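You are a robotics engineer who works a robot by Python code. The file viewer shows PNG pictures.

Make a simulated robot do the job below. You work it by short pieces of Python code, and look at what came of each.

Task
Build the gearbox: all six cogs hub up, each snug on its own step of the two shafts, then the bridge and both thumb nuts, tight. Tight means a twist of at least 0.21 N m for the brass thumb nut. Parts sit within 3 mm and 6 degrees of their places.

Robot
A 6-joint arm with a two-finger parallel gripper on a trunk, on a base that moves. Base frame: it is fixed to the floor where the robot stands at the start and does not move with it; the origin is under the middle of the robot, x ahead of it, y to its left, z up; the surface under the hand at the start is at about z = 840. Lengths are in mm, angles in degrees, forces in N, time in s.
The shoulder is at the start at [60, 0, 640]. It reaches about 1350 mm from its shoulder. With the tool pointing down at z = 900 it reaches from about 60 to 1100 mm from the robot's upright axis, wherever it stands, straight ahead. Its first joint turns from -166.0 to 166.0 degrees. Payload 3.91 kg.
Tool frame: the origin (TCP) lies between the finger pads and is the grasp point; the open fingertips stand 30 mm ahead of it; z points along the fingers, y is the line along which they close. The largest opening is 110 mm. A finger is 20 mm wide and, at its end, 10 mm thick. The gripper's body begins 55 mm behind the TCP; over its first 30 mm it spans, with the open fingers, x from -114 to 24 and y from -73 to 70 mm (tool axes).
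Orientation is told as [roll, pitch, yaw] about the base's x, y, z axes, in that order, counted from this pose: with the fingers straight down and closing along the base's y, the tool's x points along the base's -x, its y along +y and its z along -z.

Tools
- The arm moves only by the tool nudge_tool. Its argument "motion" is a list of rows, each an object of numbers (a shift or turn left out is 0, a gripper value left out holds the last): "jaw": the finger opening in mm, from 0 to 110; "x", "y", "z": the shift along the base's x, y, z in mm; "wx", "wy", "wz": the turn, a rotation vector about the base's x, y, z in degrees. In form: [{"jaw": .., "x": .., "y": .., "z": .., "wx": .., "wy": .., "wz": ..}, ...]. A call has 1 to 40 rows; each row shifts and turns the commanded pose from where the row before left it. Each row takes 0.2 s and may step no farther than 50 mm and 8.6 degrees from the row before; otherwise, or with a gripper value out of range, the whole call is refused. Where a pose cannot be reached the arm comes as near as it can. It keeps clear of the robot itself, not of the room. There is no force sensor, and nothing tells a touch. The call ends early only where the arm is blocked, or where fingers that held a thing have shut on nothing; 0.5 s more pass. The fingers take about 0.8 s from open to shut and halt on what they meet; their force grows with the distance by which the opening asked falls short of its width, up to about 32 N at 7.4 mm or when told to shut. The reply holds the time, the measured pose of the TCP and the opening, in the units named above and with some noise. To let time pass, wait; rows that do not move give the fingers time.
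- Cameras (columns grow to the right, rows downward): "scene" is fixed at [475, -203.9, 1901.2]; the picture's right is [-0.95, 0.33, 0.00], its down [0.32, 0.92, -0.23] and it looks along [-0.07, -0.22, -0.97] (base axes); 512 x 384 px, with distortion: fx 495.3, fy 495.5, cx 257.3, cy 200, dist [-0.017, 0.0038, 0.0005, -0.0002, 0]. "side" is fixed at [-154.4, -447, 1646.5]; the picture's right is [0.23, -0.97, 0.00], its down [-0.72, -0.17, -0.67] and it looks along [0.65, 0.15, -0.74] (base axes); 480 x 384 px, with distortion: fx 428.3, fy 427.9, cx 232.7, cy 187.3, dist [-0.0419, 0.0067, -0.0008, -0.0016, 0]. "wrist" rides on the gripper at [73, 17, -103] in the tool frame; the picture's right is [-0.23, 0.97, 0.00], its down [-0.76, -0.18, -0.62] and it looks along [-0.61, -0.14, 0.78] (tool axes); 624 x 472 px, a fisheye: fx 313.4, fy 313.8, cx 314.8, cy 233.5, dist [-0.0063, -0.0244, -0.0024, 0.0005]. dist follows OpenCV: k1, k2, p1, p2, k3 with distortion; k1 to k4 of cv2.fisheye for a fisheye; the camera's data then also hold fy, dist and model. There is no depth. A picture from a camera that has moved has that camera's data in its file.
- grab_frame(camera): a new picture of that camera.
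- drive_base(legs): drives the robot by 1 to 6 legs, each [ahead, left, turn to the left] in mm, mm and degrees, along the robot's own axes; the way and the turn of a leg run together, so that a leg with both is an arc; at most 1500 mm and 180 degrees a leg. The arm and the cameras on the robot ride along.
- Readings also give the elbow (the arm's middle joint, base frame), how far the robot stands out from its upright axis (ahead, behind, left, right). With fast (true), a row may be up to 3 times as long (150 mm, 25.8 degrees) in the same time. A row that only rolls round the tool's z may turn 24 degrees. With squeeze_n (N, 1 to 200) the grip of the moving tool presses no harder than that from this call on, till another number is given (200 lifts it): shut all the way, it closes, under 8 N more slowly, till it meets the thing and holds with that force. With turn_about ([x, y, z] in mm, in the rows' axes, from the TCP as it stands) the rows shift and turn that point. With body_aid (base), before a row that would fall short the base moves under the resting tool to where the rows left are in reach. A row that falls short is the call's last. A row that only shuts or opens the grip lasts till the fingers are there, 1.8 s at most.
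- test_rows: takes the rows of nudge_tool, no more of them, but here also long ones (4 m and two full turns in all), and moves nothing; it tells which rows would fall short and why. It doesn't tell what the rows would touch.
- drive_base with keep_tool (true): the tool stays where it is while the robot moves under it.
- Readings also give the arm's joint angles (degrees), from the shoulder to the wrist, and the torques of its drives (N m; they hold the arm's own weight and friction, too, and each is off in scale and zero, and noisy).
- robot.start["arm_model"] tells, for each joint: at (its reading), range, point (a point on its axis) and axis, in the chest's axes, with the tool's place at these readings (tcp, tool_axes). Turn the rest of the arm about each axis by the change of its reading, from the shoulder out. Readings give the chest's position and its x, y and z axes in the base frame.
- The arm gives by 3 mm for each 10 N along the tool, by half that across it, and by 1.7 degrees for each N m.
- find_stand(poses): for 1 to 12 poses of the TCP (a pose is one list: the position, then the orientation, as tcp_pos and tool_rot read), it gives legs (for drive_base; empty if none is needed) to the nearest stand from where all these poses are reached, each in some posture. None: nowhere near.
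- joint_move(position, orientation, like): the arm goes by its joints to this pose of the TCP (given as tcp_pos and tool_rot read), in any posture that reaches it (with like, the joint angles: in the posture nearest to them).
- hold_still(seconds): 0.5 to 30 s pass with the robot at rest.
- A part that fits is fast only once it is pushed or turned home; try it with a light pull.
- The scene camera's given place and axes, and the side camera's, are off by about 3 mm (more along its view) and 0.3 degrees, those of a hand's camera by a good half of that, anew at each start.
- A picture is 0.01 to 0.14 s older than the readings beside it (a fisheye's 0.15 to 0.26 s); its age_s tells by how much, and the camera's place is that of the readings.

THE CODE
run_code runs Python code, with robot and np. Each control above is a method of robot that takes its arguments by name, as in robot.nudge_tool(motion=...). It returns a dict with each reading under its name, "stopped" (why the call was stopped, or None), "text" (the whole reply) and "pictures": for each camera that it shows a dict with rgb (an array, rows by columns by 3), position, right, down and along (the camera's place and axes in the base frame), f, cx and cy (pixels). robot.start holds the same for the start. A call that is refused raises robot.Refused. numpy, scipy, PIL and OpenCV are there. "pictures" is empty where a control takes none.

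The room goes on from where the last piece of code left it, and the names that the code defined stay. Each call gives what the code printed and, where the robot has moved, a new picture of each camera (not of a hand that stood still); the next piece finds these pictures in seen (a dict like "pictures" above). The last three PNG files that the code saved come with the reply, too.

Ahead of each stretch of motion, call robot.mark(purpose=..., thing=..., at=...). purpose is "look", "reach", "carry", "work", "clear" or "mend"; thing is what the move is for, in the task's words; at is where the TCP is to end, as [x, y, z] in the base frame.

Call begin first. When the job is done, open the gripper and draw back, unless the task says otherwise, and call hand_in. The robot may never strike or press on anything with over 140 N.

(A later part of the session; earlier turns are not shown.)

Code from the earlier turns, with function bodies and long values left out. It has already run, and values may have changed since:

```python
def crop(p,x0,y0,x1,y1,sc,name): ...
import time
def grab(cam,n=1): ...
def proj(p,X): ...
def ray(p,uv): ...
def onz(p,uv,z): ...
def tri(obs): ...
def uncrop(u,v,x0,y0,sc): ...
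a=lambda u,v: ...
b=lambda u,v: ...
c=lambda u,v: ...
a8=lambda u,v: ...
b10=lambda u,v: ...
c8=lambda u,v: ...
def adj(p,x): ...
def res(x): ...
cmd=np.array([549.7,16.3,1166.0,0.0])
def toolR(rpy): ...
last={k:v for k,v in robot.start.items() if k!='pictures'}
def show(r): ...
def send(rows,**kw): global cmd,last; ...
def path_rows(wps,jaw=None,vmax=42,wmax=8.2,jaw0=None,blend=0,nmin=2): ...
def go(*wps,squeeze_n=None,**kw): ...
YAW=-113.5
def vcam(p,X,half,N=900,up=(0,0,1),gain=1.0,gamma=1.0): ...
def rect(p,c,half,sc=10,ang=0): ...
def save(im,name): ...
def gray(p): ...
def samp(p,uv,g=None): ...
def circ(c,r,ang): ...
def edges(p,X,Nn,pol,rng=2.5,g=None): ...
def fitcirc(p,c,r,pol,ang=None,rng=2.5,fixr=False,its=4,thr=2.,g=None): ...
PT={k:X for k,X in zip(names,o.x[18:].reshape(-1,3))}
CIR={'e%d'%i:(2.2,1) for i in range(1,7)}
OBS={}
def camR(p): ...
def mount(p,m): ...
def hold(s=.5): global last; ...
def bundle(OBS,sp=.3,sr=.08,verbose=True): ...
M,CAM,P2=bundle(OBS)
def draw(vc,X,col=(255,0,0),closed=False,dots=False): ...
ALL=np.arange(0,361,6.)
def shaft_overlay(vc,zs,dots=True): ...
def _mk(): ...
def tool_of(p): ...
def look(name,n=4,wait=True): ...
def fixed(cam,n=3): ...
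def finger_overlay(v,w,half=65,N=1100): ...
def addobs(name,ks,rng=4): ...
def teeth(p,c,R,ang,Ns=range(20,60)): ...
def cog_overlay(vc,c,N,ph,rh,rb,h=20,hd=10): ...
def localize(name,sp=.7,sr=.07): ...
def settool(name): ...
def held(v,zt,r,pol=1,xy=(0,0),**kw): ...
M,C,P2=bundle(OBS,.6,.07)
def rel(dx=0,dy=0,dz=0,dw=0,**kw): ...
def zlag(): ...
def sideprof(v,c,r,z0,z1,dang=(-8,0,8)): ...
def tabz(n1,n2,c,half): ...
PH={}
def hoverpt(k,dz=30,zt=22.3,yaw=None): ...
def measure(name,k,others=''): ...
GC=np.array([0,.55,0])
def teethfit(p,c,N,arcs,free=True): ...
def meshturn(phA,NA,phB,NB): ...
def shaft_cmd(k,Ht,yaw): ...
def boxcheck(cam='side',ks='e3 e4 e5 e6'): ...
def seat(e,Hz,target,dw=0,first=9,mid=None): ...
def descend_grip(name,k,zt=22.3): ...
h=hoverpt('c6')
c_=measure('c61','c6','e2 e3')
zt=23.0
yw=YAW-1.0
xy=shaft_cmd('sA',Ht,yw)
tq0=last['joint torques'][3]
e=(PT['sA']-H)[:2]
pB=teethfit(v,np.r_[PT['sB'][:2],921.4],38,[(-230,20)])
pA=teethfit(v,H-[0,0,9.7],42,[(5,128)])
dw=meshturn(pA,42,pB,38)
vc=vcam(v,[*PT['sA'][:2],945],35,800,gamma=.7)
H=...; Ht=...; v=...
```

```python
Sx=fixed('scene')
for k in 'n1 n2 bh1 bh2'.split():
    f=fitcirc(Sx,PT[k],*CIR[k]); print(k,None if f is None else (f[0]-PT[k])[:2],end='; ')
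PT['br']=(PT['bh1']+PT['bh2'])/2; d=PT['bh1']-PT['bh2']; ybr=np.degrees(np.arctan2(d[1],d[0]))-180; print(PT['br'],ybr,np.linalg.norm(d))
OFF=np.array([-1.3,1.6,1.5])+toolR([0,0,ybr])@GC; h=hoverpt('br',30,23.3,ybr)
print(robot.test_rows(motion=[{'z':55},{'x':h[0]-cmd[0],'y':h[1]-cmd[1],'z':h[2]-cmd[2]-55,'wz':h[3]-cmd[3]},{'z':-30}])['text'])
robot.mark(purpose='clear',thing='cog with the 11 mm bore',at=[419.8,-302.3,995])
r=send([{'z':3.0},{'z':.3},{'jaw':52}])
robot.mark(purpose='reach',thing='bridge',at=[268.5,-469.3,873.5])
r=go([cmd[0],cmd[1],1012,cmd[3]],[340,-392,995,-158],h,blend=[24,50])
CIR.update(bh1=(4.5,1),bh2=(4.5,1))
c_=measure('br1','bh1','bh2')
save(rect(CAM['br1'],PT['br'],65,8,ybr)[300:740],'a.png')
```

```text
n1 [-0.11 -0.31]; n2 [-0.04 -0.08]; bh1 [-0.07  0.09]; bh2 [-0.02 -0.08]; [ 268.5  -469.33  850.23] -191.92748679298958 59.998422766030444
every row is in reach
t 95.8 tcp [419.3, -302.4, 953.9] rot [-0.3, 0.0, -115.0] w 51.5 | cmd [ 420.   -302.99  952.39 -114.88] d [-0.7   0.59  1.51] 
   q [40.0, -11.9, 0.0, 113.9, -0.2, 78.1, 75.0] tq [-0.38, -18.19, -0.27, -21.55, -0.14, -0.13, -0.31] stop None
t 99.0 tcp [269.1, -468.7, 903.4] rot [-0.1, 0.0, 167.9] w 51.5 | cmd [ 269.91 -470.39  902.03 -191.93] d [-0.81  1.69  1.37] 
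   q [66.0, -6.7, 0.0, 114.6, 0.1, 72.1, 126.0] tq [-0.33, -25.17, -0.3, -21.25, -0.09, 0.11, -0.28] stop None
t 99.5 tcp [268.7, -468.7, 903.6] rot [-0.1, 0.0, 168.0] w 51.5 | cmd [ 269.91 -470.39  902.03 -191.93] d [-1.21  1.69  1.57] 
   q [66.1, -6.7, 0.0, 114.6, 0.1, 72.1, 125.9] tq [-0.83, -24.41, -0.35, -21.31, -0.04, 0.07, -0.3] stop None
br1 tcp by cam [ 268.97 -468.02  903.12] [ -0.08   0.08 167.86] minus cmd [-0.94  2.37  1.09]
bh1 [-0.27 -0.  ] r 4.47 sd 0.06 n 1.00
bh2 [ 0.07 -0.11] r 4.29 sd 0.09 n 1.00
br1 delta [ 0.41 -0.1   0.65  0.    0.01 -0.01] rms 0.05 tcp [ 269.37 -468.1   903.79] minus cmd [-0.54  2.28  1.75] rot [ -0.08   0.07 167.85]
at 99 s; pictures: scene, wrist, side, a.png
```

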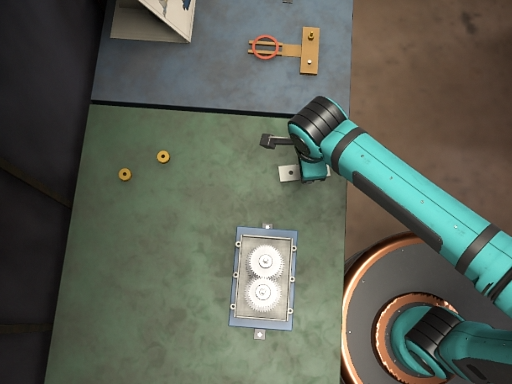

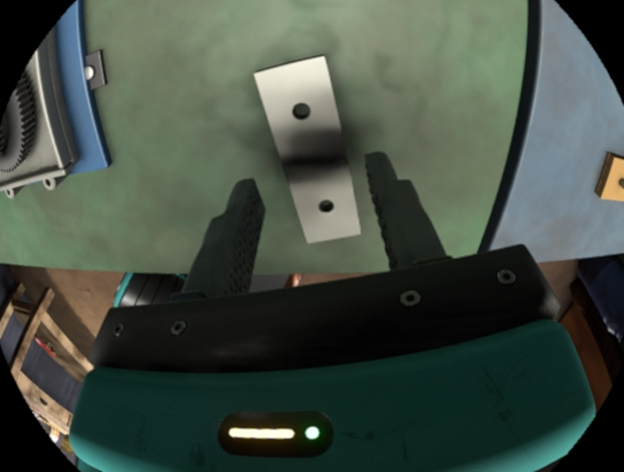

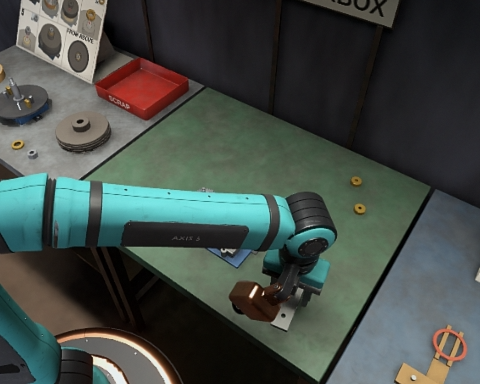

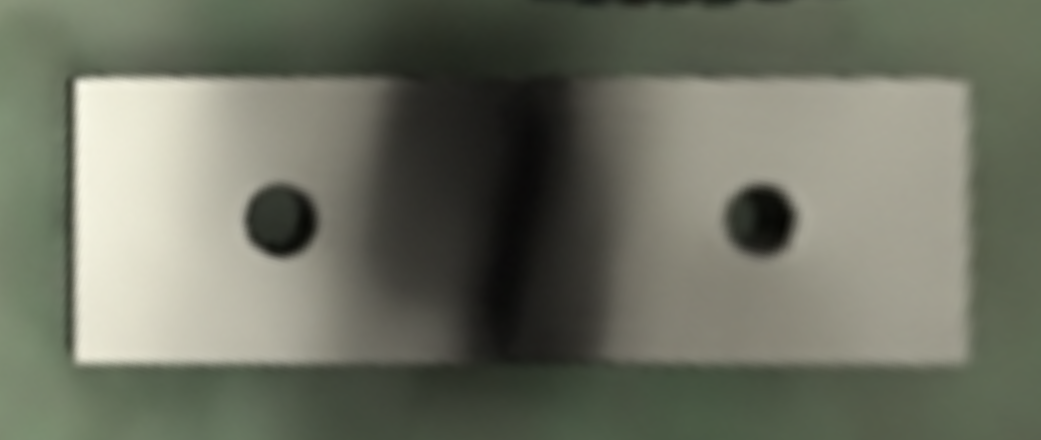

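```python
v=CAM['br1']; GC=np.array([0,.65,0]); e=PT['br']-(v['tcp']+v['Rt']@(GC+[0,0,23.2])); print(e); e[:2]*=.7
r=go(cmd+[e[0],e[1],e[2]/2,.15],cmd+[*e,.15],vmax=16,blend=8); r=send([{'jaw':0},{}])
v=look('br2',wait=False); zt=23.2; print(v['tcp'][2]-850.2)
H1,Ht1=held(v,zt,4.5,xy=(30,.6)); H2,Ht2=held(v,zt,4.5,xy=(-30,.6)); print(np.linalg.norm(H1-H2))
assert 32<last['grip_width']<38 and boxcheck('scene')
robot.mark(purpose='carry',thing='bridge onto the two shafts',at=[431.7,-274.9,962.5])
PT['mid']=(PT['sA']+PT['sB'])/2; OFFG=np.array([-1.3,1.4,1.7]); d=Ht1-Ht2; yw=YAW+.1+np.degrees(np.arctan2(d[1],d[0])); print(yw); xy=shaft_cmd('mid',(Ht1+Ht2)/2,yw)
r=go([cmd[0],cmd[1],945,cmd[3]],[345,-378,1012,-152],[*xy,1012,yw],[*xy,989,yw],blend=[52,50,18])
v=look('br3'); addobs('br3','e1 e2 e3 e5 e6'); v=localize('br3')
H1,Ht1=held(v,zt,4.5,xy=Ht1[:2]); H2,Ht2=held(v,zt,4.5,xy=Ht2[:2]); print(np.linalg.norm(H1-H2),(PT['sB']-H1),(PT['sA']-H2))
save(vcam(v,PT['mid'],62,1000,gamma=.8)['rgb'],'a.png')
```

```text
[ -0.77  -0.61 -30.35]
t 100.7 tcp [268.6, -469.1, 874.7] rot [-0.1, 0.0, 168.0] w 51.5 | cmd [ 269.37 -470.82  871.68 -191.78] d [-0.77  1.72  3.02] 
   q [66.2, -5.9, 0.0, 117.1, 0.1, 68.8, 125.8] tq [0.03, -25.43, -0.18, -20.73, -0.06, -0.04, -0.31] stop None
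t 101.4 tcp [268.8, -468.7, 874.6] rot [0.0, 0.0, 168.0] w 35.0 | cmd [ 269.37 -470.82  871.68 -191.78] d [-0.57  2.12  2.92] 
   q [66.1, -6.0, 0.0, 117.1, 0.0, 68.8, 125.9] tq [-1.19, -25.22, -0.19, -20.26, -0.04, 0.05, -0.27] stop None
br2 tcp by cam [ 267.81 -470.08  874.02] [  0.03  -0.02 167.96] minus cmd [-1.57  0.73  2.34]
23.818445691016564
held at [ 297.11 -476.98  850.81] in tool [30.1   0.63 23.2 ] r 4.57 sd 0.05 n 1.00
held at [ 238.39 -464.65  850.83] in tool [-29.9    0.82  23.2 ] r 4.26 sd 0.08 n 1.00
59.99903814909979
box [[0.1, 0.2], [0.0, -0.1], [0.1, -0.0], [-0.0, 0.2]]
-113.58081601426855
t 104.5 tcp [431.8, -274.7, 989.9] rot [-0.2, 0.2, -113.7] w 35.0 | cmd [ 432.34 -276.08  989.   -113.58] d [-0.54  1.38  0.9 ] 
   q [36.6, -12.9, 0.0, 111.0, 0.1, 82.1, 77.1] tq [-0.06, -17.39, -0.34, -21.98, -0.02, -0.17, -0.25] stop None
t 105.0 tcp [431.8, -274.7, 990.2] rot [-0.2, 0.1, -113.7] w 35.0 | cmd [ 432.34 -276.08  989.   -113.58] d [-0.54  1.38  1.2 ] 
   q [36.6, -12.9, 0.0, 111.0, 0.1, 82.1, 77.2] tq [-0.17, -16.49, -0.25, -22.33, -0.09, 0.01, -0.27] stop None
br3 tcp by cam [ 430.66 -275.5   990.57] [  -0.27    0.24 -113.86] minus cmd [-1.68  0.58  1.57]
e1 [-1.12 -0.34] r 2.21 sd 0.07 n 1.00
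e2 [-0.84 -0.39] r 2.38 sd 0.05 n 1.00
e3 [-0.89 -0.49] r 2.47 sd 0.04 n 1.00
e5 [-0.9  -0.55] r 2.32 sd 0.06 n 1.00
e6 [-0.92 -0.43] r 2.35 sd 0.06 n 1.00
br3 delta [ 0.75  0.46  0.04  0.   -0.04  0.01] rms 0.10 tcp [ 431.48 -275.04  990.58] minus cmd [-0.86  1.04  1.58] rot [  -0.23    0.26 -113.85]
held at [ 444.11 -247.67  967.51] in tool [30.03  0.57 23.2 ] r 4.54 sd 0.09 n 1.00
held at [ 419.87 -302.48  967.25] in tool [-29.9    0.56  23.2 ] r 4.28 sd 0.06 n 0.73
59.93036559547799 [ -0.42   0.28 -13.64] [ -0.07   0.13 -13.35]
at 105 s; pictures: scene, wrist, side, a.png
```

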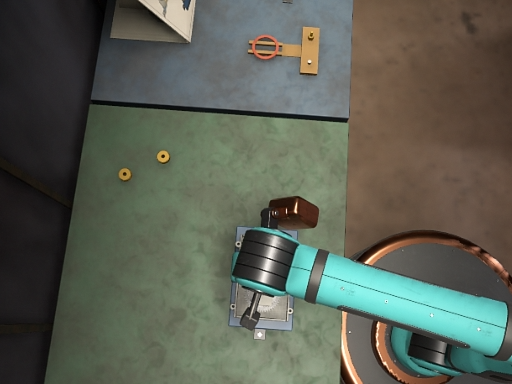

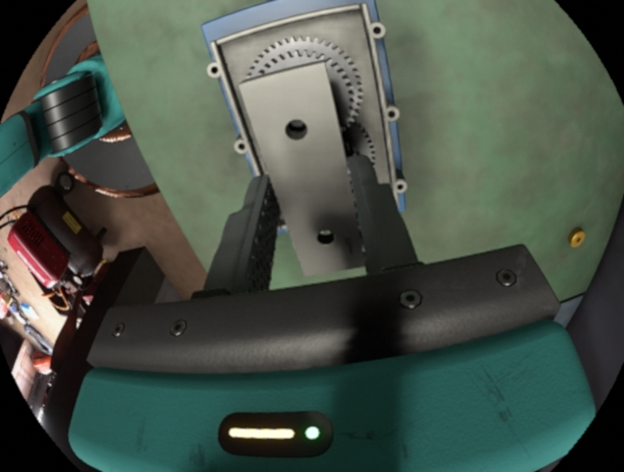

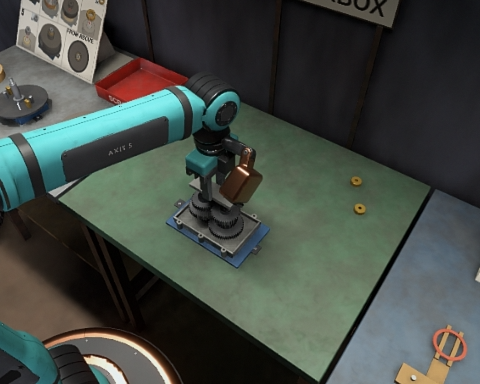

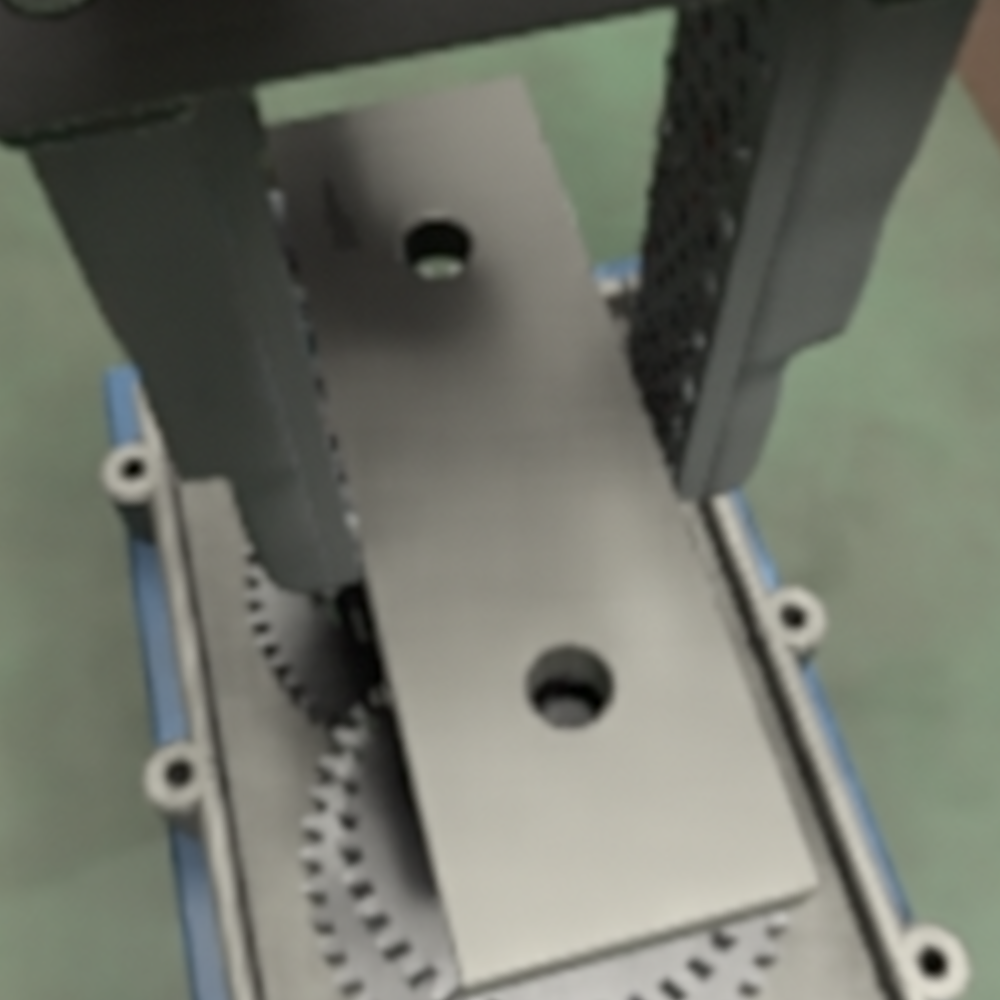

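```python
e=((PT['sB']-H1)+(PT['sA']-H2))[:2]/2
ok=seat(e*.8,(H1[2]+H2[2])/2,939.8,dw=.25,first=11)
v=look('br4'); addobs('br4','e1 e2 e3 e5 e6'); v=localize('br4'); print('top z',v['tcp'][2]-zt)
save(vcam(v,PT['mid']-[0,0,12],55,1100,gamma=.8)['rgb'],'a.png')
```

```text
t 106.1 tcp [431.6, -274.6, 979.7] rot [-0.3, 0.0, -113.2] w 35.0 | cmd [ 432.15 -275.92  978.   -113.33] d [-0.55  1.32  1.7 ] 
   q [36.6, -12.9, 0.0, 112.1, 0.1, 80.9, 76.7] tq [-0.65, -17.43, -0.21, -21.73, -0.17, -0.14, -0.21] stop None
t 107.2 tcp [432.2, -273.9, 965.1] rot [-0.2, 0.0, -113.2] w 35.0 | cmd [ 432.15 -275.92  957.92 -113.33] d [0.05 2.02 7.18] 
   q [36.5, -12.7, 0.0, 113.6, 0.1, 79.1, 76.7] tq [0.07, -9.06, -0.28, -16.53, 0.04, -0.12, -0.44] stop None
t 107.7 tcp [432.3, -274.0, 965.1] rot [-0.2, 0.0, -113.2] w 35.0 | cmd [ 432.15 -275.92  957.92 -113.33] d [0.15 1.92 7.18] 
   q [36.5, -12.7, 0.0, 113.6, 0.1, 79.1, 76.7] tq [-0.17, -9.09, -0.39, -16.46, 0.16, -0.31, -0.33] stop None
br4 tcp by cam [ 431.8  -274.53  964.04] [  -0.08    0.15 -113.28] minus cmd [-0.35  1.38  6.12]
e1 [ 0.39 -0.45] r 2.31 sd 0.11 n 1.00
e2 [ 0.65 -0.35] r 2.48 sd 0.05 n 1.00
e3 [ 0.52 -0.32] r 2.53 sd 0.06 n 1.00
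e5 [ 0.48 -0.47] r 2.42 sd 0.07 n 1.00
e6 [ 0.49 -0.35] r 2.43 sd 0.05 n 1.00
br4 delta [-0.48  0.27 -0.08  0.02  0.01 -0.02] rms 0.09 tcp [ 431.29 -274.21  963.94] minus cmd [-0.86  1.7   6.02] rot [  -0.1     0.16 -113.3 ]
top z 940.7357782526547
at 108 s; pictures: scene, wrist, side, a.png
```

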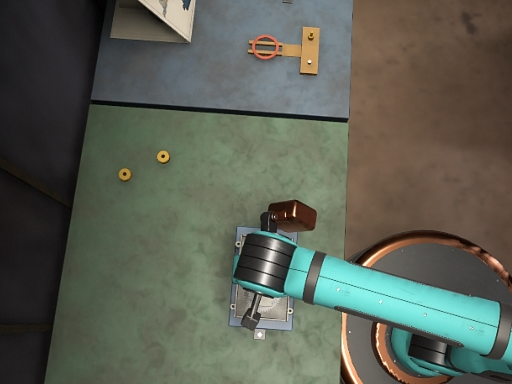

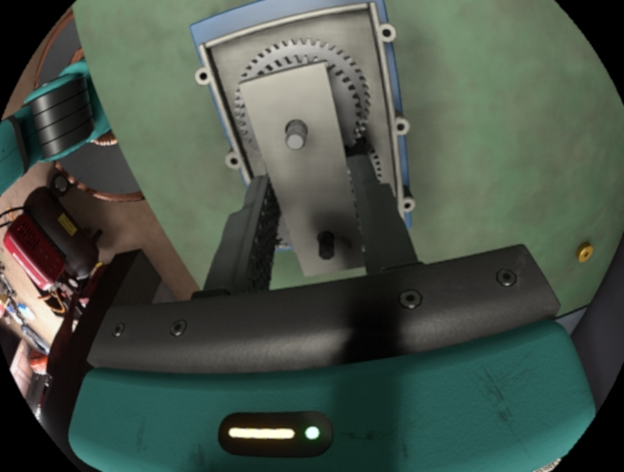

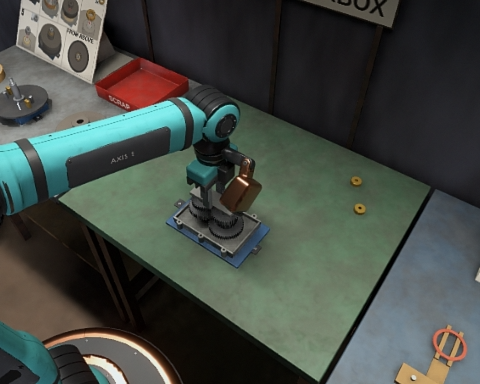

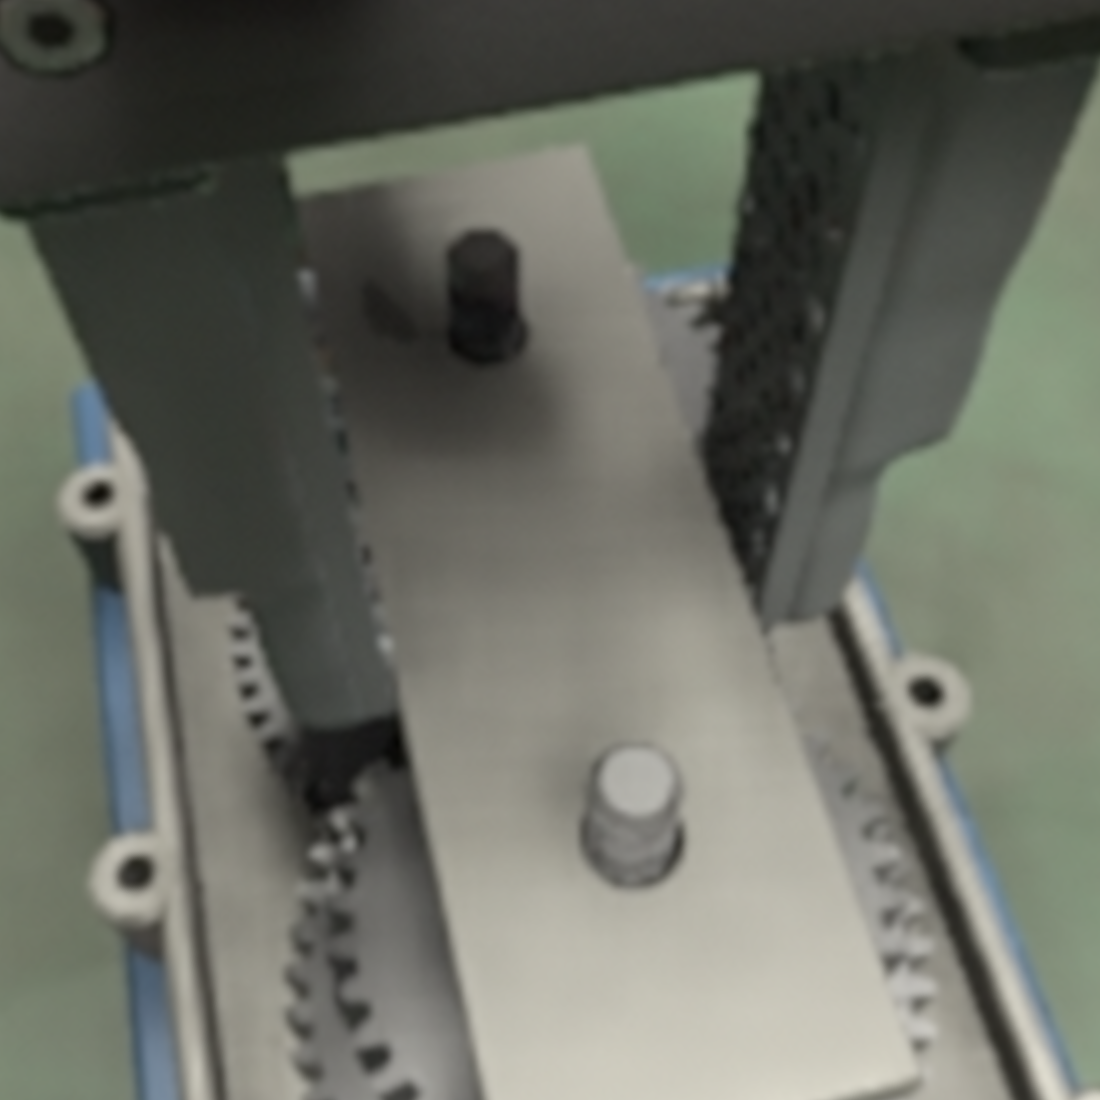

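```python
OFF=np.array([-.7,1.5,1.6]); h=hoverpt('n1',28,21.3,-10)
print(robot.test_rows(motion=[{'z':50},{'x':h[0]-cmd[0],'y':h[1]-cmd[1],'z':h[2]-cmd[2]-50,'wz':h[3]-cmd[3]},{'z':-28},{'x':420-h[0],'y':-303-h[1],'z':100,'wz':130},{'wz':-160},{'wz':-160}])['text'])
robot.mark(purpose='clear',thing='bridge',at=[431.7,-274.9,995])
r=send([{'z':3.6},{'z':.3},{'jaw':46}])
robot.mark(purpose='reach',thing='first thumb nut',at=[553.4,-602.7,875.3])
r=go([cmd[0],cmd[1],1012,cmd[3]],[490,-435,1000,-62],h,blend=[24,70])
CIR.update(n1=(4.1,1),n2=(4.1,1))
c_=measure('n11','n1','n2')
save(vcam(CAM['n11'],PT['n1']-[0,0,5],22,700,gamma=.7)['rgb'],'a.png')
```

```text
every row is in reach
t 108.6 tcp [432.5, -274.4, 964.9] rot [-0.4, 0.0, -113.2] w 46.4 | cmd [ 432.15 -275.92  961.82 -113.33] d [0.35 1.52 3.08] 
   q [36.5, -12.6, 0.0, 113.6, 0.1, 79.3, 76.7] tq [-0.05, -17.18, -0.01, -21.73, -0.03, -0.04, -0.36] stop None
t 112.4 tcp [554.0, -602.3, 901.6] rot [0.1, 0.2, -9.9] w 46.4 | cmd [ 554.07 -604.2   901.72  -10.  ] d [-0.07  1.9  -0.12] 
   q [50.7, 18.4, 0.0, 84.4, 0.0, 77.2, -40.7] tq [-1.04, -60.46, -0.27, -21.44, 0.13, -0.37, -0.26] stop None
t 112.9 tcp [554.1, -602.3, 901.4] rot [0.1, 0.2, -10.0] w 46.4 | cmd [ 554.07 -604.2   901.72  -10.  ] d [ 0.03  1.9  -0.32] 
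   q [50.7, 18.4, 0.0, 84.4, 0.0, 77.1, -40.6] tq [-0.62, -60.7, -0.41, -21.29, 0.15, -0.3, -0.23] stop None
n11 tcp by cam [ 552.91 -603.42  903.68] [  0.04   0.24 -10.22] minus cmd [-1.16  0.77  1.96]
n1 [-1.7  -0.74] r 4.08 sd 0.06 n 1.00
n2 [-1.63 -0.5 ] r 3.98 sd 0.21 n 0.85
n11 delta [ 1.61  0.65 -0.12  0.02 -0.04 -0.03] rms 0.11 tcp [ 554.58 -602.79  903.6 ] minus cmd [0.51 1.41 1.88] rot [  0.07   0.21 -10.25]
at 113 s; pictures: scene, wrist, side, a.png
```

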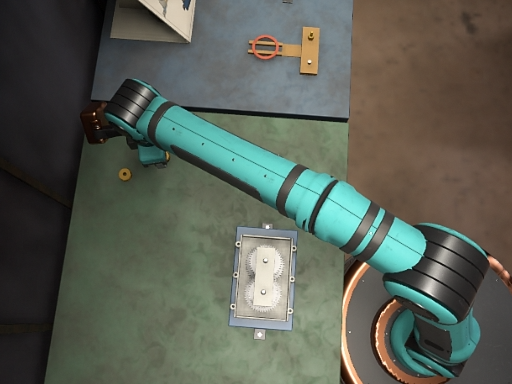

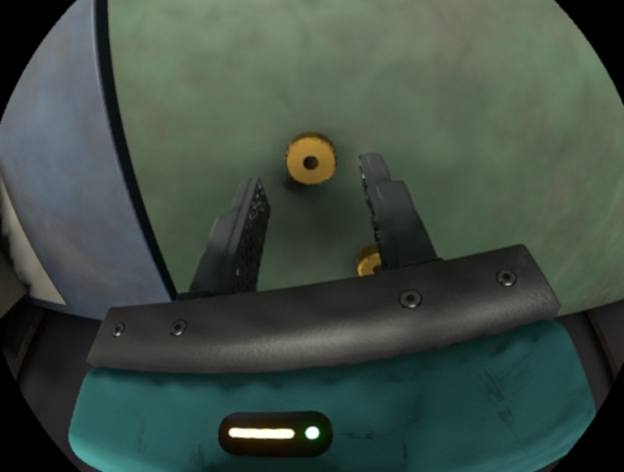

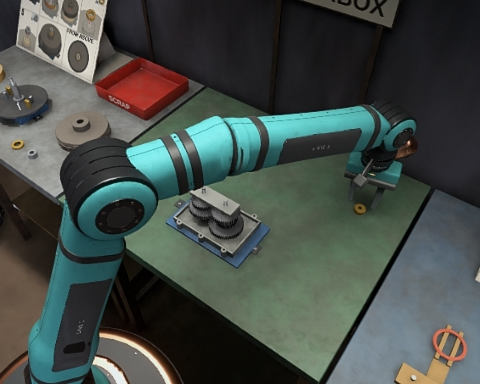

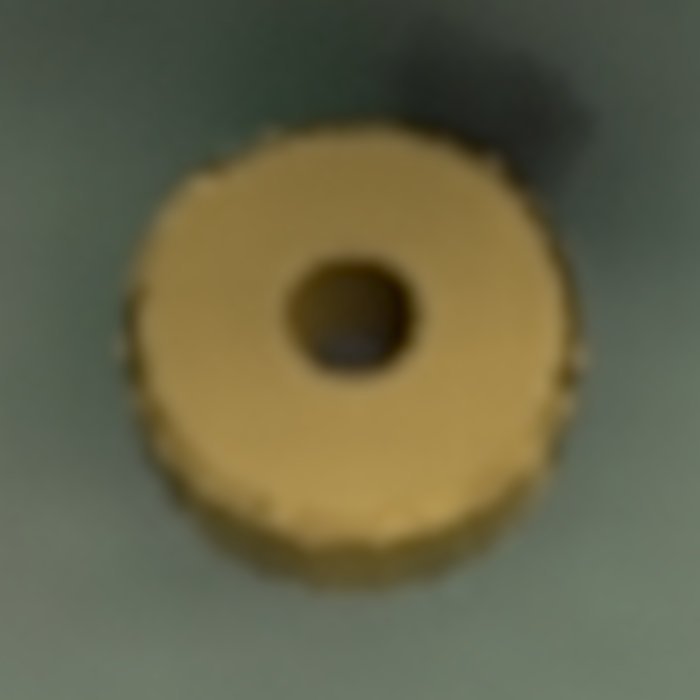

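```python
descend_grip('n11','n1',21.3)
v=look('n12',wait=False); zt=21.3; print(v['tcp'][2]-854.0); H,Ht=held(v,zt,4.1)
assert 25<last['grip_width']<31 and boxcheck('scene')
robot.mark(purpose='carry',thing='first thumb nut onto the thinner shaft',at=[419.8,-302.3,980])
yw=110.; OFFC=np.array([-.6,1.1]); xy=PT['sA'][:2]-OFFC-(toolR([0,0,yw])@[Ht[0],Ht[1]-.65,0])[:2]
r=go([cmd[0],cmd[1],940,cmd[3]+3],[480,-440,1012,55],[*xy,1010,yw],[*xy,989,yw],blend=[48,60,16])
v=look('n13'); addobs('n13','e1 e2 e3 e4 e5 e6')
save(vcam(v,PT['sA'],62,1000,gamma=.8)['rgb'],'a.png')
```

```text
to go [ -1.3   -0.66 -28.28]
t 114.0 tcp [551.4, -602.6, 875.6] rot [0.1, 0.2, -10.0] w 46.4 | cmd [ 553.29 -604.59  873.43  -10.  ] d [-1.89  1.99  2.17] 
   q [50.8, 18.7, 0.0, 86.8, 0.0, 74.4, -40.7] tq [-0.39, -60.36, -0.28, -21.3, 0.18, -0.37, -0.33] stop None
t 115.4 tcp [551.4, -602.7, 875.2] rot [0.2, -0.2, -10.1] w 26.7 | cmd [ 553.29 -604.59  873.43  -10.  ] d [-1.89  1.89  1.77] 
   q [50.9, 18.7, 0.0, 87.0, 0.3, 74.0, -40.8] tq [-0.69, -61.15, -0.3, -21.92, 0.12, -0.15, -0.29] stop None
n12 tcp by cam [ 552.18 -603.15  873.61] [  0.11  -0.11 -10.16] minus cmd [-1.11  1.44  0.17]
19.605023701063487
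held at [ 553.01 -602.74  852.31] in tool [-0.71  0.51 21.3 ] r 4.17 sd 0.06 n 0.95
box [[0.1, 0.2], [0.1, -0.1], [0.1, -0.1], [-0.1, 0.2]]
t 120.0 tcp [418.9, -301.8, 990.4] rot [0.2, -0.1, 110.0] w 26.7 | cmd [ 420.51 -304.16  989.    110.  ] d [-1.61  2.36  1.4 ] 
   q [40.1, -12.2, 0.0, 110.3, 0.1, 82.0, -150.1] tq [0.03, -16.74, -0.31, -21.6, 0.19, -0.08, -0.36] stop None
t 120.5 tcp [418.9, -302.3, 989.9] rot [0.2, -0.1, 109.9] w 26.7 | cmd [ 420.51 -304.16  989.    110.  ] d [-1.61  1.86  0.9 ] 
   q [40.1, -12.2, 0.0, 110.3, 0.1, 81.9, -150.1] tq [-0.29, -17.29, -0.33, -21.62, 0.14, -0.02, -0.3] stop None
n13 tcp by cam [ 419.37 -302.77  990.28] [  0.04  -0.07 109.87] minus cmd [-1.15  1.4   1.28]
e1 [-1.37 -1.61] r 2.48 sd 0.05 n 1.00
e2 [-1.24 -1.87] r 2.34 sd 0.08 n 1.00
e3 [-1.32 -2.03] r 2.27 sd 0.04 n 1.00
e4 [-0.75 -1.94] r 2.26 sd 0.07 n 1.00
e5 [-0.3  -0.85] r 2.39 sd 0.34 n 0.45
e6 [-0.94 -2.37] r 2.24 sd 0.11 n 1.00
at 121 s; pictures: scene, wrist, side, a.png
```

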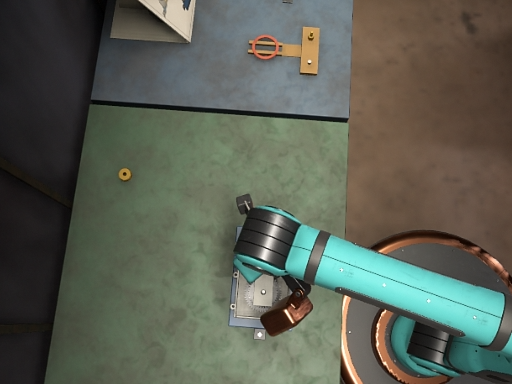

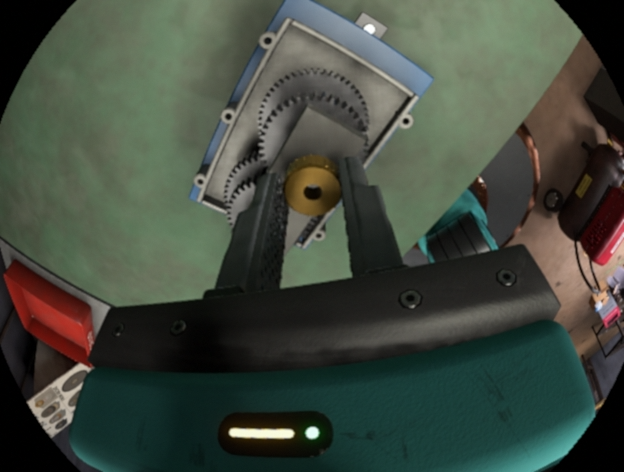

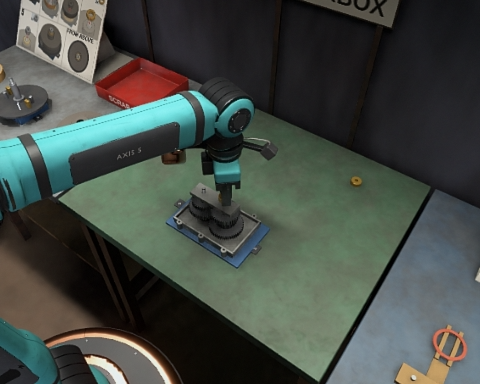

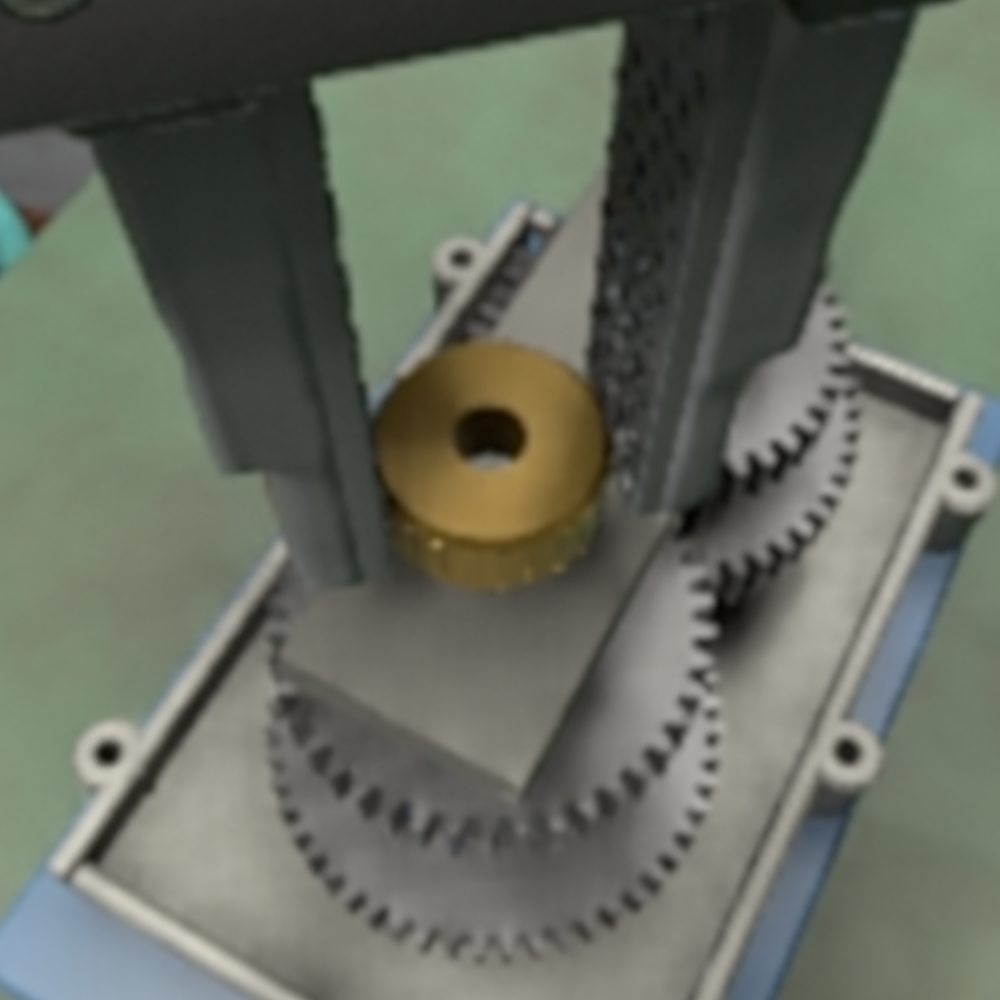

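```python
t=time.time()
use='S0 D0 w0 w1 w2 w2b p2 p3 p4 b3 b5 c43 c54 c64 br1 br4 n11 n13'.split()
sub={k:u for k,u in OBS.items() if k[0] in use and k not in[('n11','n2')]}
M2,C,P2=bundle(sub,.6,.07); print(time.time()-t)
v=localize('n13'); zt=20.7; H,Ht=held(v,zt,4.1); print(PT['sA']-H)
vb=C['n13']; vb['tcp'],vb['Rt']=tool_of(mount(vb,-M)); Hb,_=held(vb,zt,4.1); print(P2['sA']-Hb, P2['sB']-PT['sB'])
def nut_overlay(v,H,half=24,N=800):
    vc=vcam(v,H-[0,0,6],half,N,gamma=.7)
    for dz,col in((0,(255,0,0)),(12,(0,128,255))):
        draw(vc,circ(H-[0,0,dz],4.1,ALL[::4]),col,dots=True); draw(vc,circ(H-[0,0,dz],14,ALL[::2]),col,dots=True)
    return vc
vc=nut_overlay(v,H); draw(vc,circ(PT['sA'],3.1,ALL[::4]),(0,255,0),dots=True); save(vc['rgb'],'a.png')
```

```text
cost 48.49211992603377 mount [ 1.33  0.62  1.08 -0.06  0.04 -0.03]
D0 [ 0.01 -2.82  2.93 -0.07 -0.02 -0.19] rms 0.08
S0 [-3.79  0.8  -2.67 -0.23  0.16 -0.2 ] rms 0.07
b3 [-0.19  0.35 -0.57  0.05 -0.03  0.03] rms 0.05
b5 [ 0.26  0.17 -0.45  0.04  0.03 -0.06] rms 0.04
br1 [-0.09 -0.76  0.4  -0.02  0.02  0.01] rms 0.04
br4 [-0.34 -0.05  0.13  0.    0.01 -0.  ] rms 0.05
c43 [-0.21  0.31 -0.43 -0.02  0.02 -0.1 ] rms 0.07
c54 [-0.45  0.6  -0.11  0.02  0.02  0.  ] rms 0.05
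c64 [ 0.46 -0.21 -0.76  0.03 -0.01 -0.  ] rms 0.04
n11 [ 0.35  0.3   0.09  0.01 -0.01  0.01] rms 0.0
n13 [0.36 0.31 0.97 0.03 0.01 0.02] rms 0.07
p2 [-0.81  0.17  0.24  0.01  0.03 -0.05] rms 0.03
p3 [ 0.25 -0.92  0.4  -0.1  -0.02 -0.  ] rms 0.06
p4 [-0.04  0.   -0.27  0.02  0.01  0.16] rms 0.08
w0 [-0.11 -0.08  0.02 -0.01  0.02 -0.01] rms 0.08
w1 [ 1.64 -1.23 -1.32  0.1  -0.03 -0.03] rms 0.09
w2 [ 0.79  3.05  1.58  0.04 -0.03  0.82] rms 0.08
w2b [ 0.65 -0.16  0.31 -0.03 -0.04 -0.  ] rms 0.07
{'bh1': (297.0, -475.9, 850.1), 'bh2': (238.5, -463.4, 850.1), 'big': (476.1, -544.3, 863.8), 'bolt': (475.8, -172.9, 847.0), 'c3': (669.3, -465.4, 863.8), 'c4': (543.7, -402.7, 863.8), 'c5': (736.9, -367.0, 863.8), 'c6': (653.0, -296.3, 863.8), 'e1': (457.4, -360.7, 871.8), 'e2': (482.9, -302.1, 871.7), 'e3': (508.4, -243.6, 871.8), 'e4': (351.1, -314.4, 871.7), 'e5': (376.7, -255.8, 871.7), 'e6': (402.2, -197.3, 871.7), 'n1': (552.4, -603.6, 854.0), 'n2': (643.8, -592.4, 854.0), 'pin': (333.8, -585.2, 863.8), 'pin2': (400.6, -582.2, 863.0), 'sA': (419.4, -302.6, 954.1), 'sB': (443.4, -247.8, 954.1)}
2.537706136703491
n13 delta [ 1.02  1.38  0.75  0.05 -0.01 -0.01] rms 0.12 tcp [ 420.41 -301.28  991.1 ] minus cmd [-0.11  2.88  2.1 ] rot [  0.01  -0.12 109.87]
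held at [ 419.71 -301.26  970.4 ] in tool [-0.22  0.64 20.7 ] r 4.10 sd 0.10 n 0.82
[  0.09  -1.09 -16.5 ]
held at [ 419.25 -301.82  970.37] in tool [-0.22  0.64 20.7 ] r 4.10 sd 0.10 n 0.82
[  0.2   -0.74 -16.31] [-0.32 -0.42  0.23]
at 121 s; pictures: a.png
```

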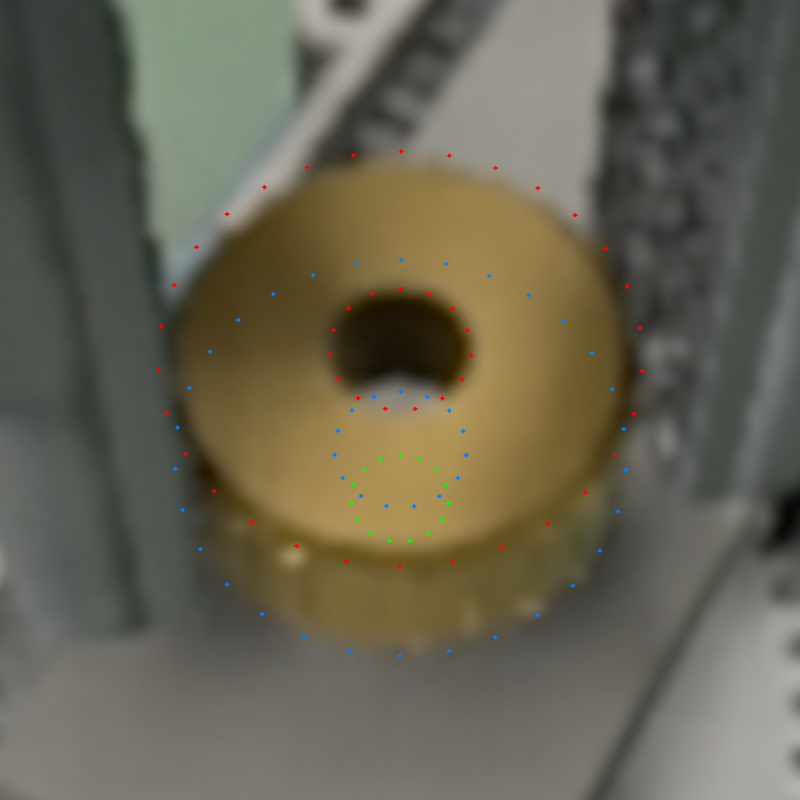

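```python
TQ0=-21.65
def force(): return (last['joint torques'][3]-TQ0)/.44
r=go(cmd+[.1,-.75,-2,0],cmd+[.1,-.75,-8.5,0],vmax=5,blend=1); print(force())
if force()<2.5:
    r=rel(dz=-2.5,vmax=3); print(force())
v=look('n14'); addobs('n14','e1 e2 e3 e4 e6'); v=localize('n14'); H,Ht=held(v,zt,4.1); print(PT['sA']-H,force())
vc=nut_overlay(v,H); draw(vc,circ(PT['sA'],3.1,ALL[::4]),(0,255,0),dots=True); save(vc['rgb'],'a.png')
```

```text
t 121.7 tcp [419.0, -304.1, 982.0] rot [0.2, -0.1, 109.9] w 26.7 | cmd [ 420.61 -304.91  980.5   110.  ] d [-1.61  0.81  1.5 ] 
   q [40.2, -12.0, 0.0, 111.1, 0.1, 81.0, -150.2] tq [-0.2, -17.18, -0.41, -21.74, 0.23, -0.11, -0.33] stop None
-0.20454545454545423
t 122.3 tcp [420.1, -303.1, 981.9] rot [0.2, -0.1, 109.9] w 26.4 | cmd [ 420.61 -304.91  978.    110.  ] d [-0.51  1.81  3.9 ] 
   q [40.1, -12.0, 0.0, 111.3, 0.0, 80.8, -150.1] tq [0.0, -16.74, -0.36, -21.45, 0.23, -0.06, -0.37] stop None
0.4545454545454529
t 122.8 tcp [420.1, -303.3, 981.4] rot [0.2, -0.1, 109.9] w 26.4 | cmd [ 420.61 -304.91  978.    110.  ] d [-0.51  1.61  3.4 ] 
   q [40.2, -12.0, 0.0, 111.3, 0.1, 80.8, -150.1] tq [-0.46, -17.72, -0.22, -21.88, 0.3, -0.05, -0.34] stop None
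n14 tcp by cam [ 419.69 -302.99  980.37] [  0.1   -0.08 109.84] minus cmd [-0.93  1.93  2.37]
e1 [-1.43 -0.83] r 2.47 sd 0.03 n 1.00
e2 [-1.11 -0.81] r 2.46 sd 0.08 n 1.00
e3 [-1.12 -0.71] r 2.25 sd 0.08 n 1.00
e4 [-1.29 -0.95] r 2.33 sd 0.06 n 1.00
e6 [-1.09 -0.61] r 2.11 sd 0.16 n 1.00
n14 delta [ 1.15  0.85 -0.21  0.   -0.02  0.01] rms 0.14 tcp [ 420.85 -302.13  980.16] minus cmd [0.24 2.78 2.16] rot [  0.08  -0.08 109.86]
held at [ 420.21 -302.28  959.46] in tool [-0.05  0.63 20.7 ] r 4.11 sd 0.09 n 1.00
[-0.41 -0.07 -5.56] -0.5227272727272737
at 123 s; pictures: scene, wrist, side, a.png
```

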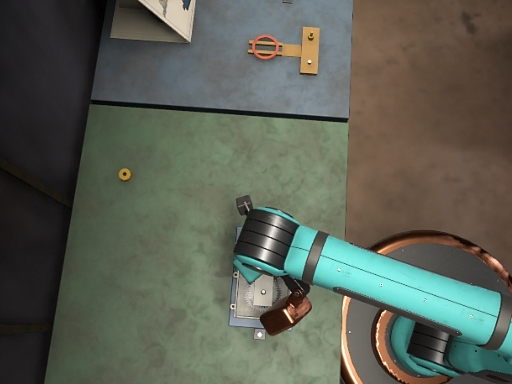

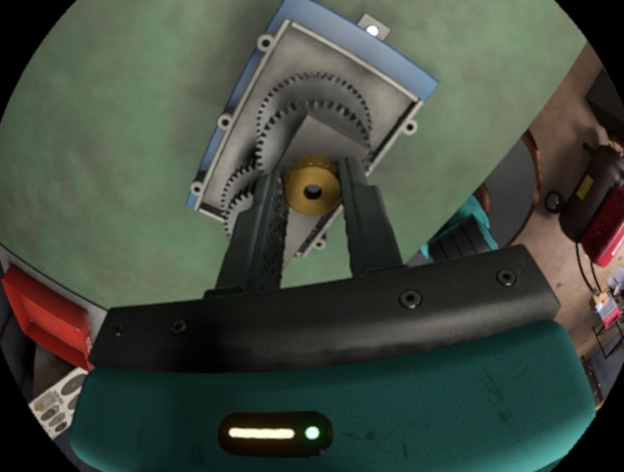

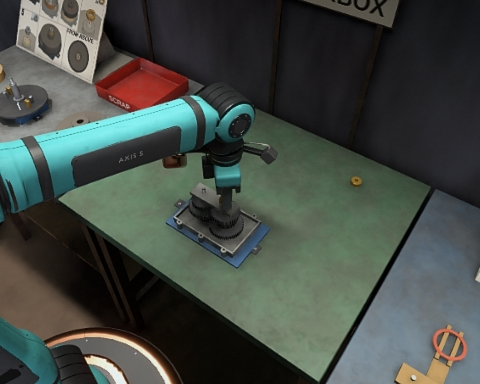

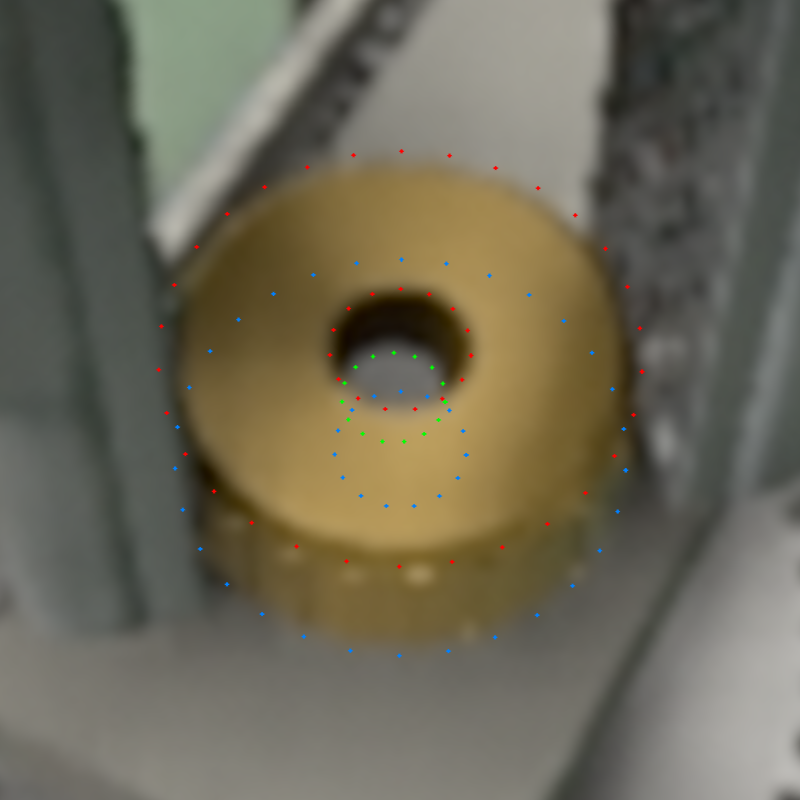

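```python
for i in range(3):
    r=rel(-.2 if i==0 else 0,0,-2.5,vmax=3); print(force())
    if force()>2.5: break
v=look('n15'); addobs('n15','e1 e2 e3 e4 e6'); v=localize('n15'); H,Ht=held(v,zt,4.1); print(PT['sA']-H,force())
vc=nut_overlay(v,H); draw(vc,circ(PT['sA'],3.1,ALL[::4]),(0,255,0),dots=True); save(vc['rgb'],'a.png')
```

```text
t 123.5 tcp [420.3, -303.8, 978.8] rot [0.2, -0.1, 109.9] w 26.4 | cmd [ 420.41 -304.91  975.5   110.  ] d [-0.11  1.11  3.3 ] 
   q [40.2, -12.0, 0.0, 111.4, 0.0, 80.7, -150.1] tq [-0.41, -14.39, -0.31, -20.29, 0.32, -0.61, -0.32] stop None
3.0909090909090895
t 124.0 tcp [420.3, -303.8, 978.8] rot [0.2, -0.1, 109.9] w 26.4 | cmd [ 420.41 -304.91  975.5   110.  ] d [-0.11  1.11  3.3 ] 
   q [40.2, -12.0, 0.0, 111.4, 0.0, 80.7, -150.1] tq [-0.8, -14.62, -0.23, -20.51, 0.34, -0.63, -0.28] stop None
n15 tcp by cam [ 418.98 -304.22  979.81] [  0.09  -0.18 109.89] minus cmd [-1.43  0.7   4.31]
e1 [-1.58 -1.72] r 2.49 sd 0.04 n 1.00
e2 [-1.31 -1.57] r 2.46 sd 0.06 n 1.00
e3 [-1.33 -1.44] r 2.24 sd 0.06 n 1.00
e4 [-1.77 -1.81] r 2.36 sd 0.06 n 1.00
e6 [-1.79 -1.15] r 2.20 sd 0.08 n 1.00
n15 delta [ 1.39  1.75 -0.65  0.02 -0.04 -0.03] rms 0.12 tcp [ 420.48 -302.43  979.17] minus cmd [0.06 2.48 3.67] rot [  0.05  -0.19 109.86]
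held at [ 419.83 -302.62  958.47] in tool [ 0.03  0.65 20.7 ] r 4.13 sd 0.08 n 1.00
[-0.03  0.27 -4.57] 2.590909090909084
at 124 s; pictures: scene, wrist, side, a.png
```

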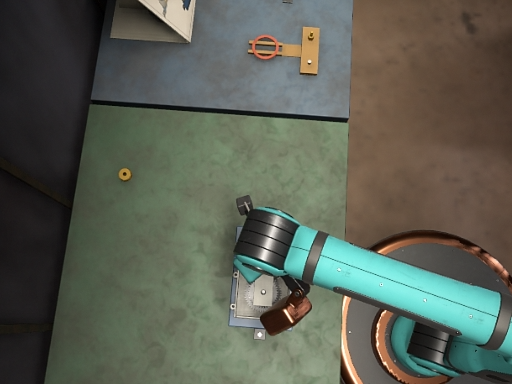

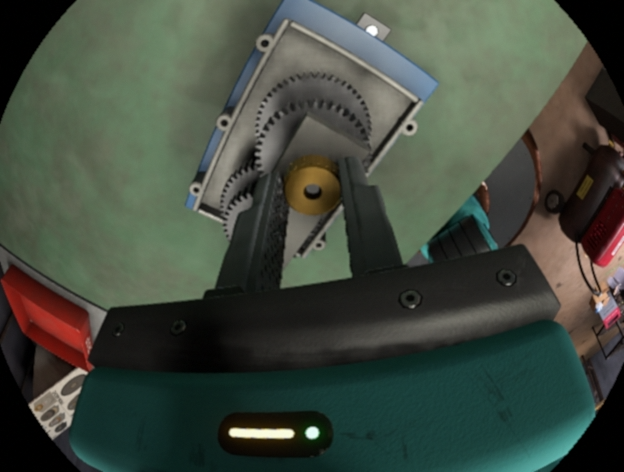

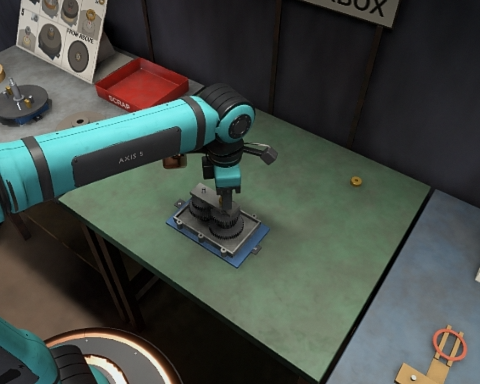

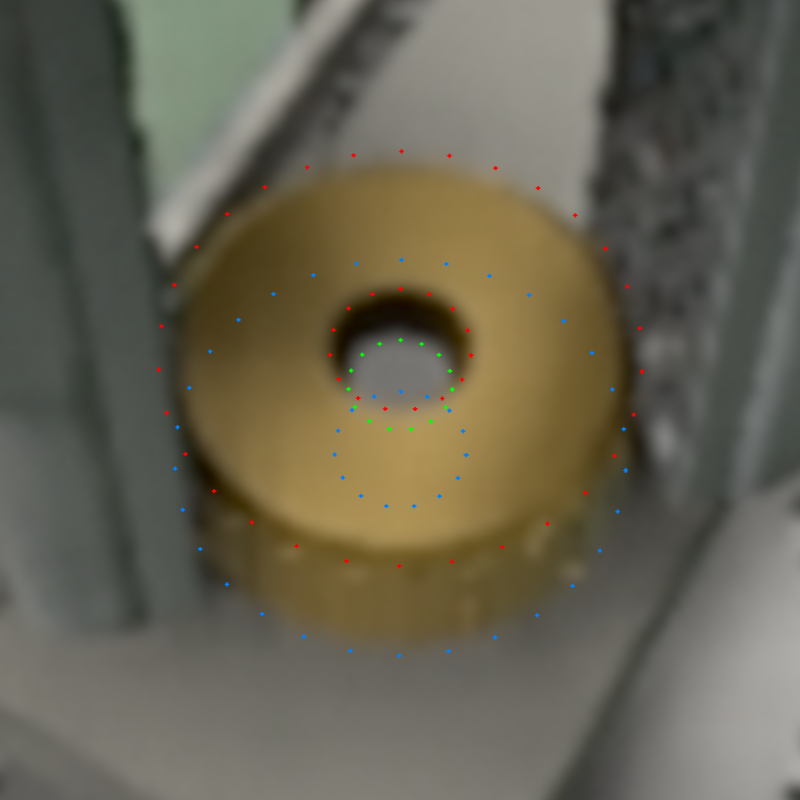

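```python
robot.mark(purpose='work',thing='first thumb nut',at=[419.8,-302.3,973])
def roll_rows(a,step=23.5):
    n=int(np.ceil(abs(a)/step))
    while True:
        w=np.minimum(1,np.minimum(np.arange(n)+1,n-np.arange(n))/1.7)
        if w.sum()*step>=abs(a): break
        n+=1
    return [{'wz':float(a*x/w.sum())} for x in w]
def nutstate(name,k,r=4.1,show_=True):
    v=look(name)
    for kk in 'e1 e2 e3 e4 e5 e6'.split():
        ff=fitcirc(v,PT[kk],*CIR[kk],rng=4)
        if ff is not None and ff[2]<.18 and ff[3]>.95 and 1.9<ff[1]<2.8: OBS[name,kk]=proj(v,ff[0])[0]; print(kk,end=' ')
    v=localize(name); f=fitcirc(v,v['tcp']+v['Rt']@[0,.65,zt],r,1,rng=4)
    d=ray(v,proj(v,f[0]))[0]; t=((PT[k]-v['position'])[:2]@d[:2])/(d[:2]@d[:2]); H=v['position']+t*d
    print('nut top by ray',H,'fit r %.2f sd %.2f n %.2f'%f[1:],'by tcp %.2f'%(v['tcp'][2]-zt),'force %.1f'%force())
    if show_:
        vc=nut_overlay(v,H,30,700); draw(vc,circ(PT[k],3.1,ALL[::4]),(0,255,0),dots=True); save(vc['rgb'],'a.png')
    return v,H
try:
    r=send([{'z':-1,'wz':-6}]+roll_rows(-294))
except robot.Refused as ex: print(ex)
v,H=nutstate('n16','sA')
```

```text
t 127.5 tcp [420.3, -301.5, 976.5] rot [-0.1, 0.1, 170.2] w 26.4 | cmd [ 420.41 -304.91  974.5  -190.  ] d [-0.11  3.41  2.  ] 
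   q [40.1, -12.1, 0.0, 111.6, 0.0, 80.4, 149.7] tq [1.34, -13.81, -0.28, -19.05, -1.1, -0.42, -0.27] stop None
t 128.0 tcp [420.3, -301.6, 976.5] rot [-0.1, 0.1, 170.2] w 26.4 | cmd [ 420.41 -304.91  974.5  -190.  ] d [-0.11  3.31  2.  ] 
   q [40.1, -12.0, 0.0, 111.6, 0.0, 80.4, 149.7] tq [1.44, -13.59, -0.43, -19.31, -0.93, -0.25, -0.27] stop None
n16 tcp by cam [ 418.78 -303.31  977.35] [  0.11   0.09 170.01] minus cmd [-1.63  1.6   2.85]
e1 e2 e3 n16 delta [ 1.23  1.68  0.37  0.07 -0.05  0.04] rms 0.05 tcp [ 420.07 -301.54  977.71] minus cmd [-0.34  3.38  3.21] rot [  0.03   0.12 170.04]
nut top by ray [ 419.87 -302.2   956.71] fit r 4.11 sd 0.14 n 0.72 by tcp 957.01 force 5.3
at 128 s; pictures: scene, wrist, side, a.png
```

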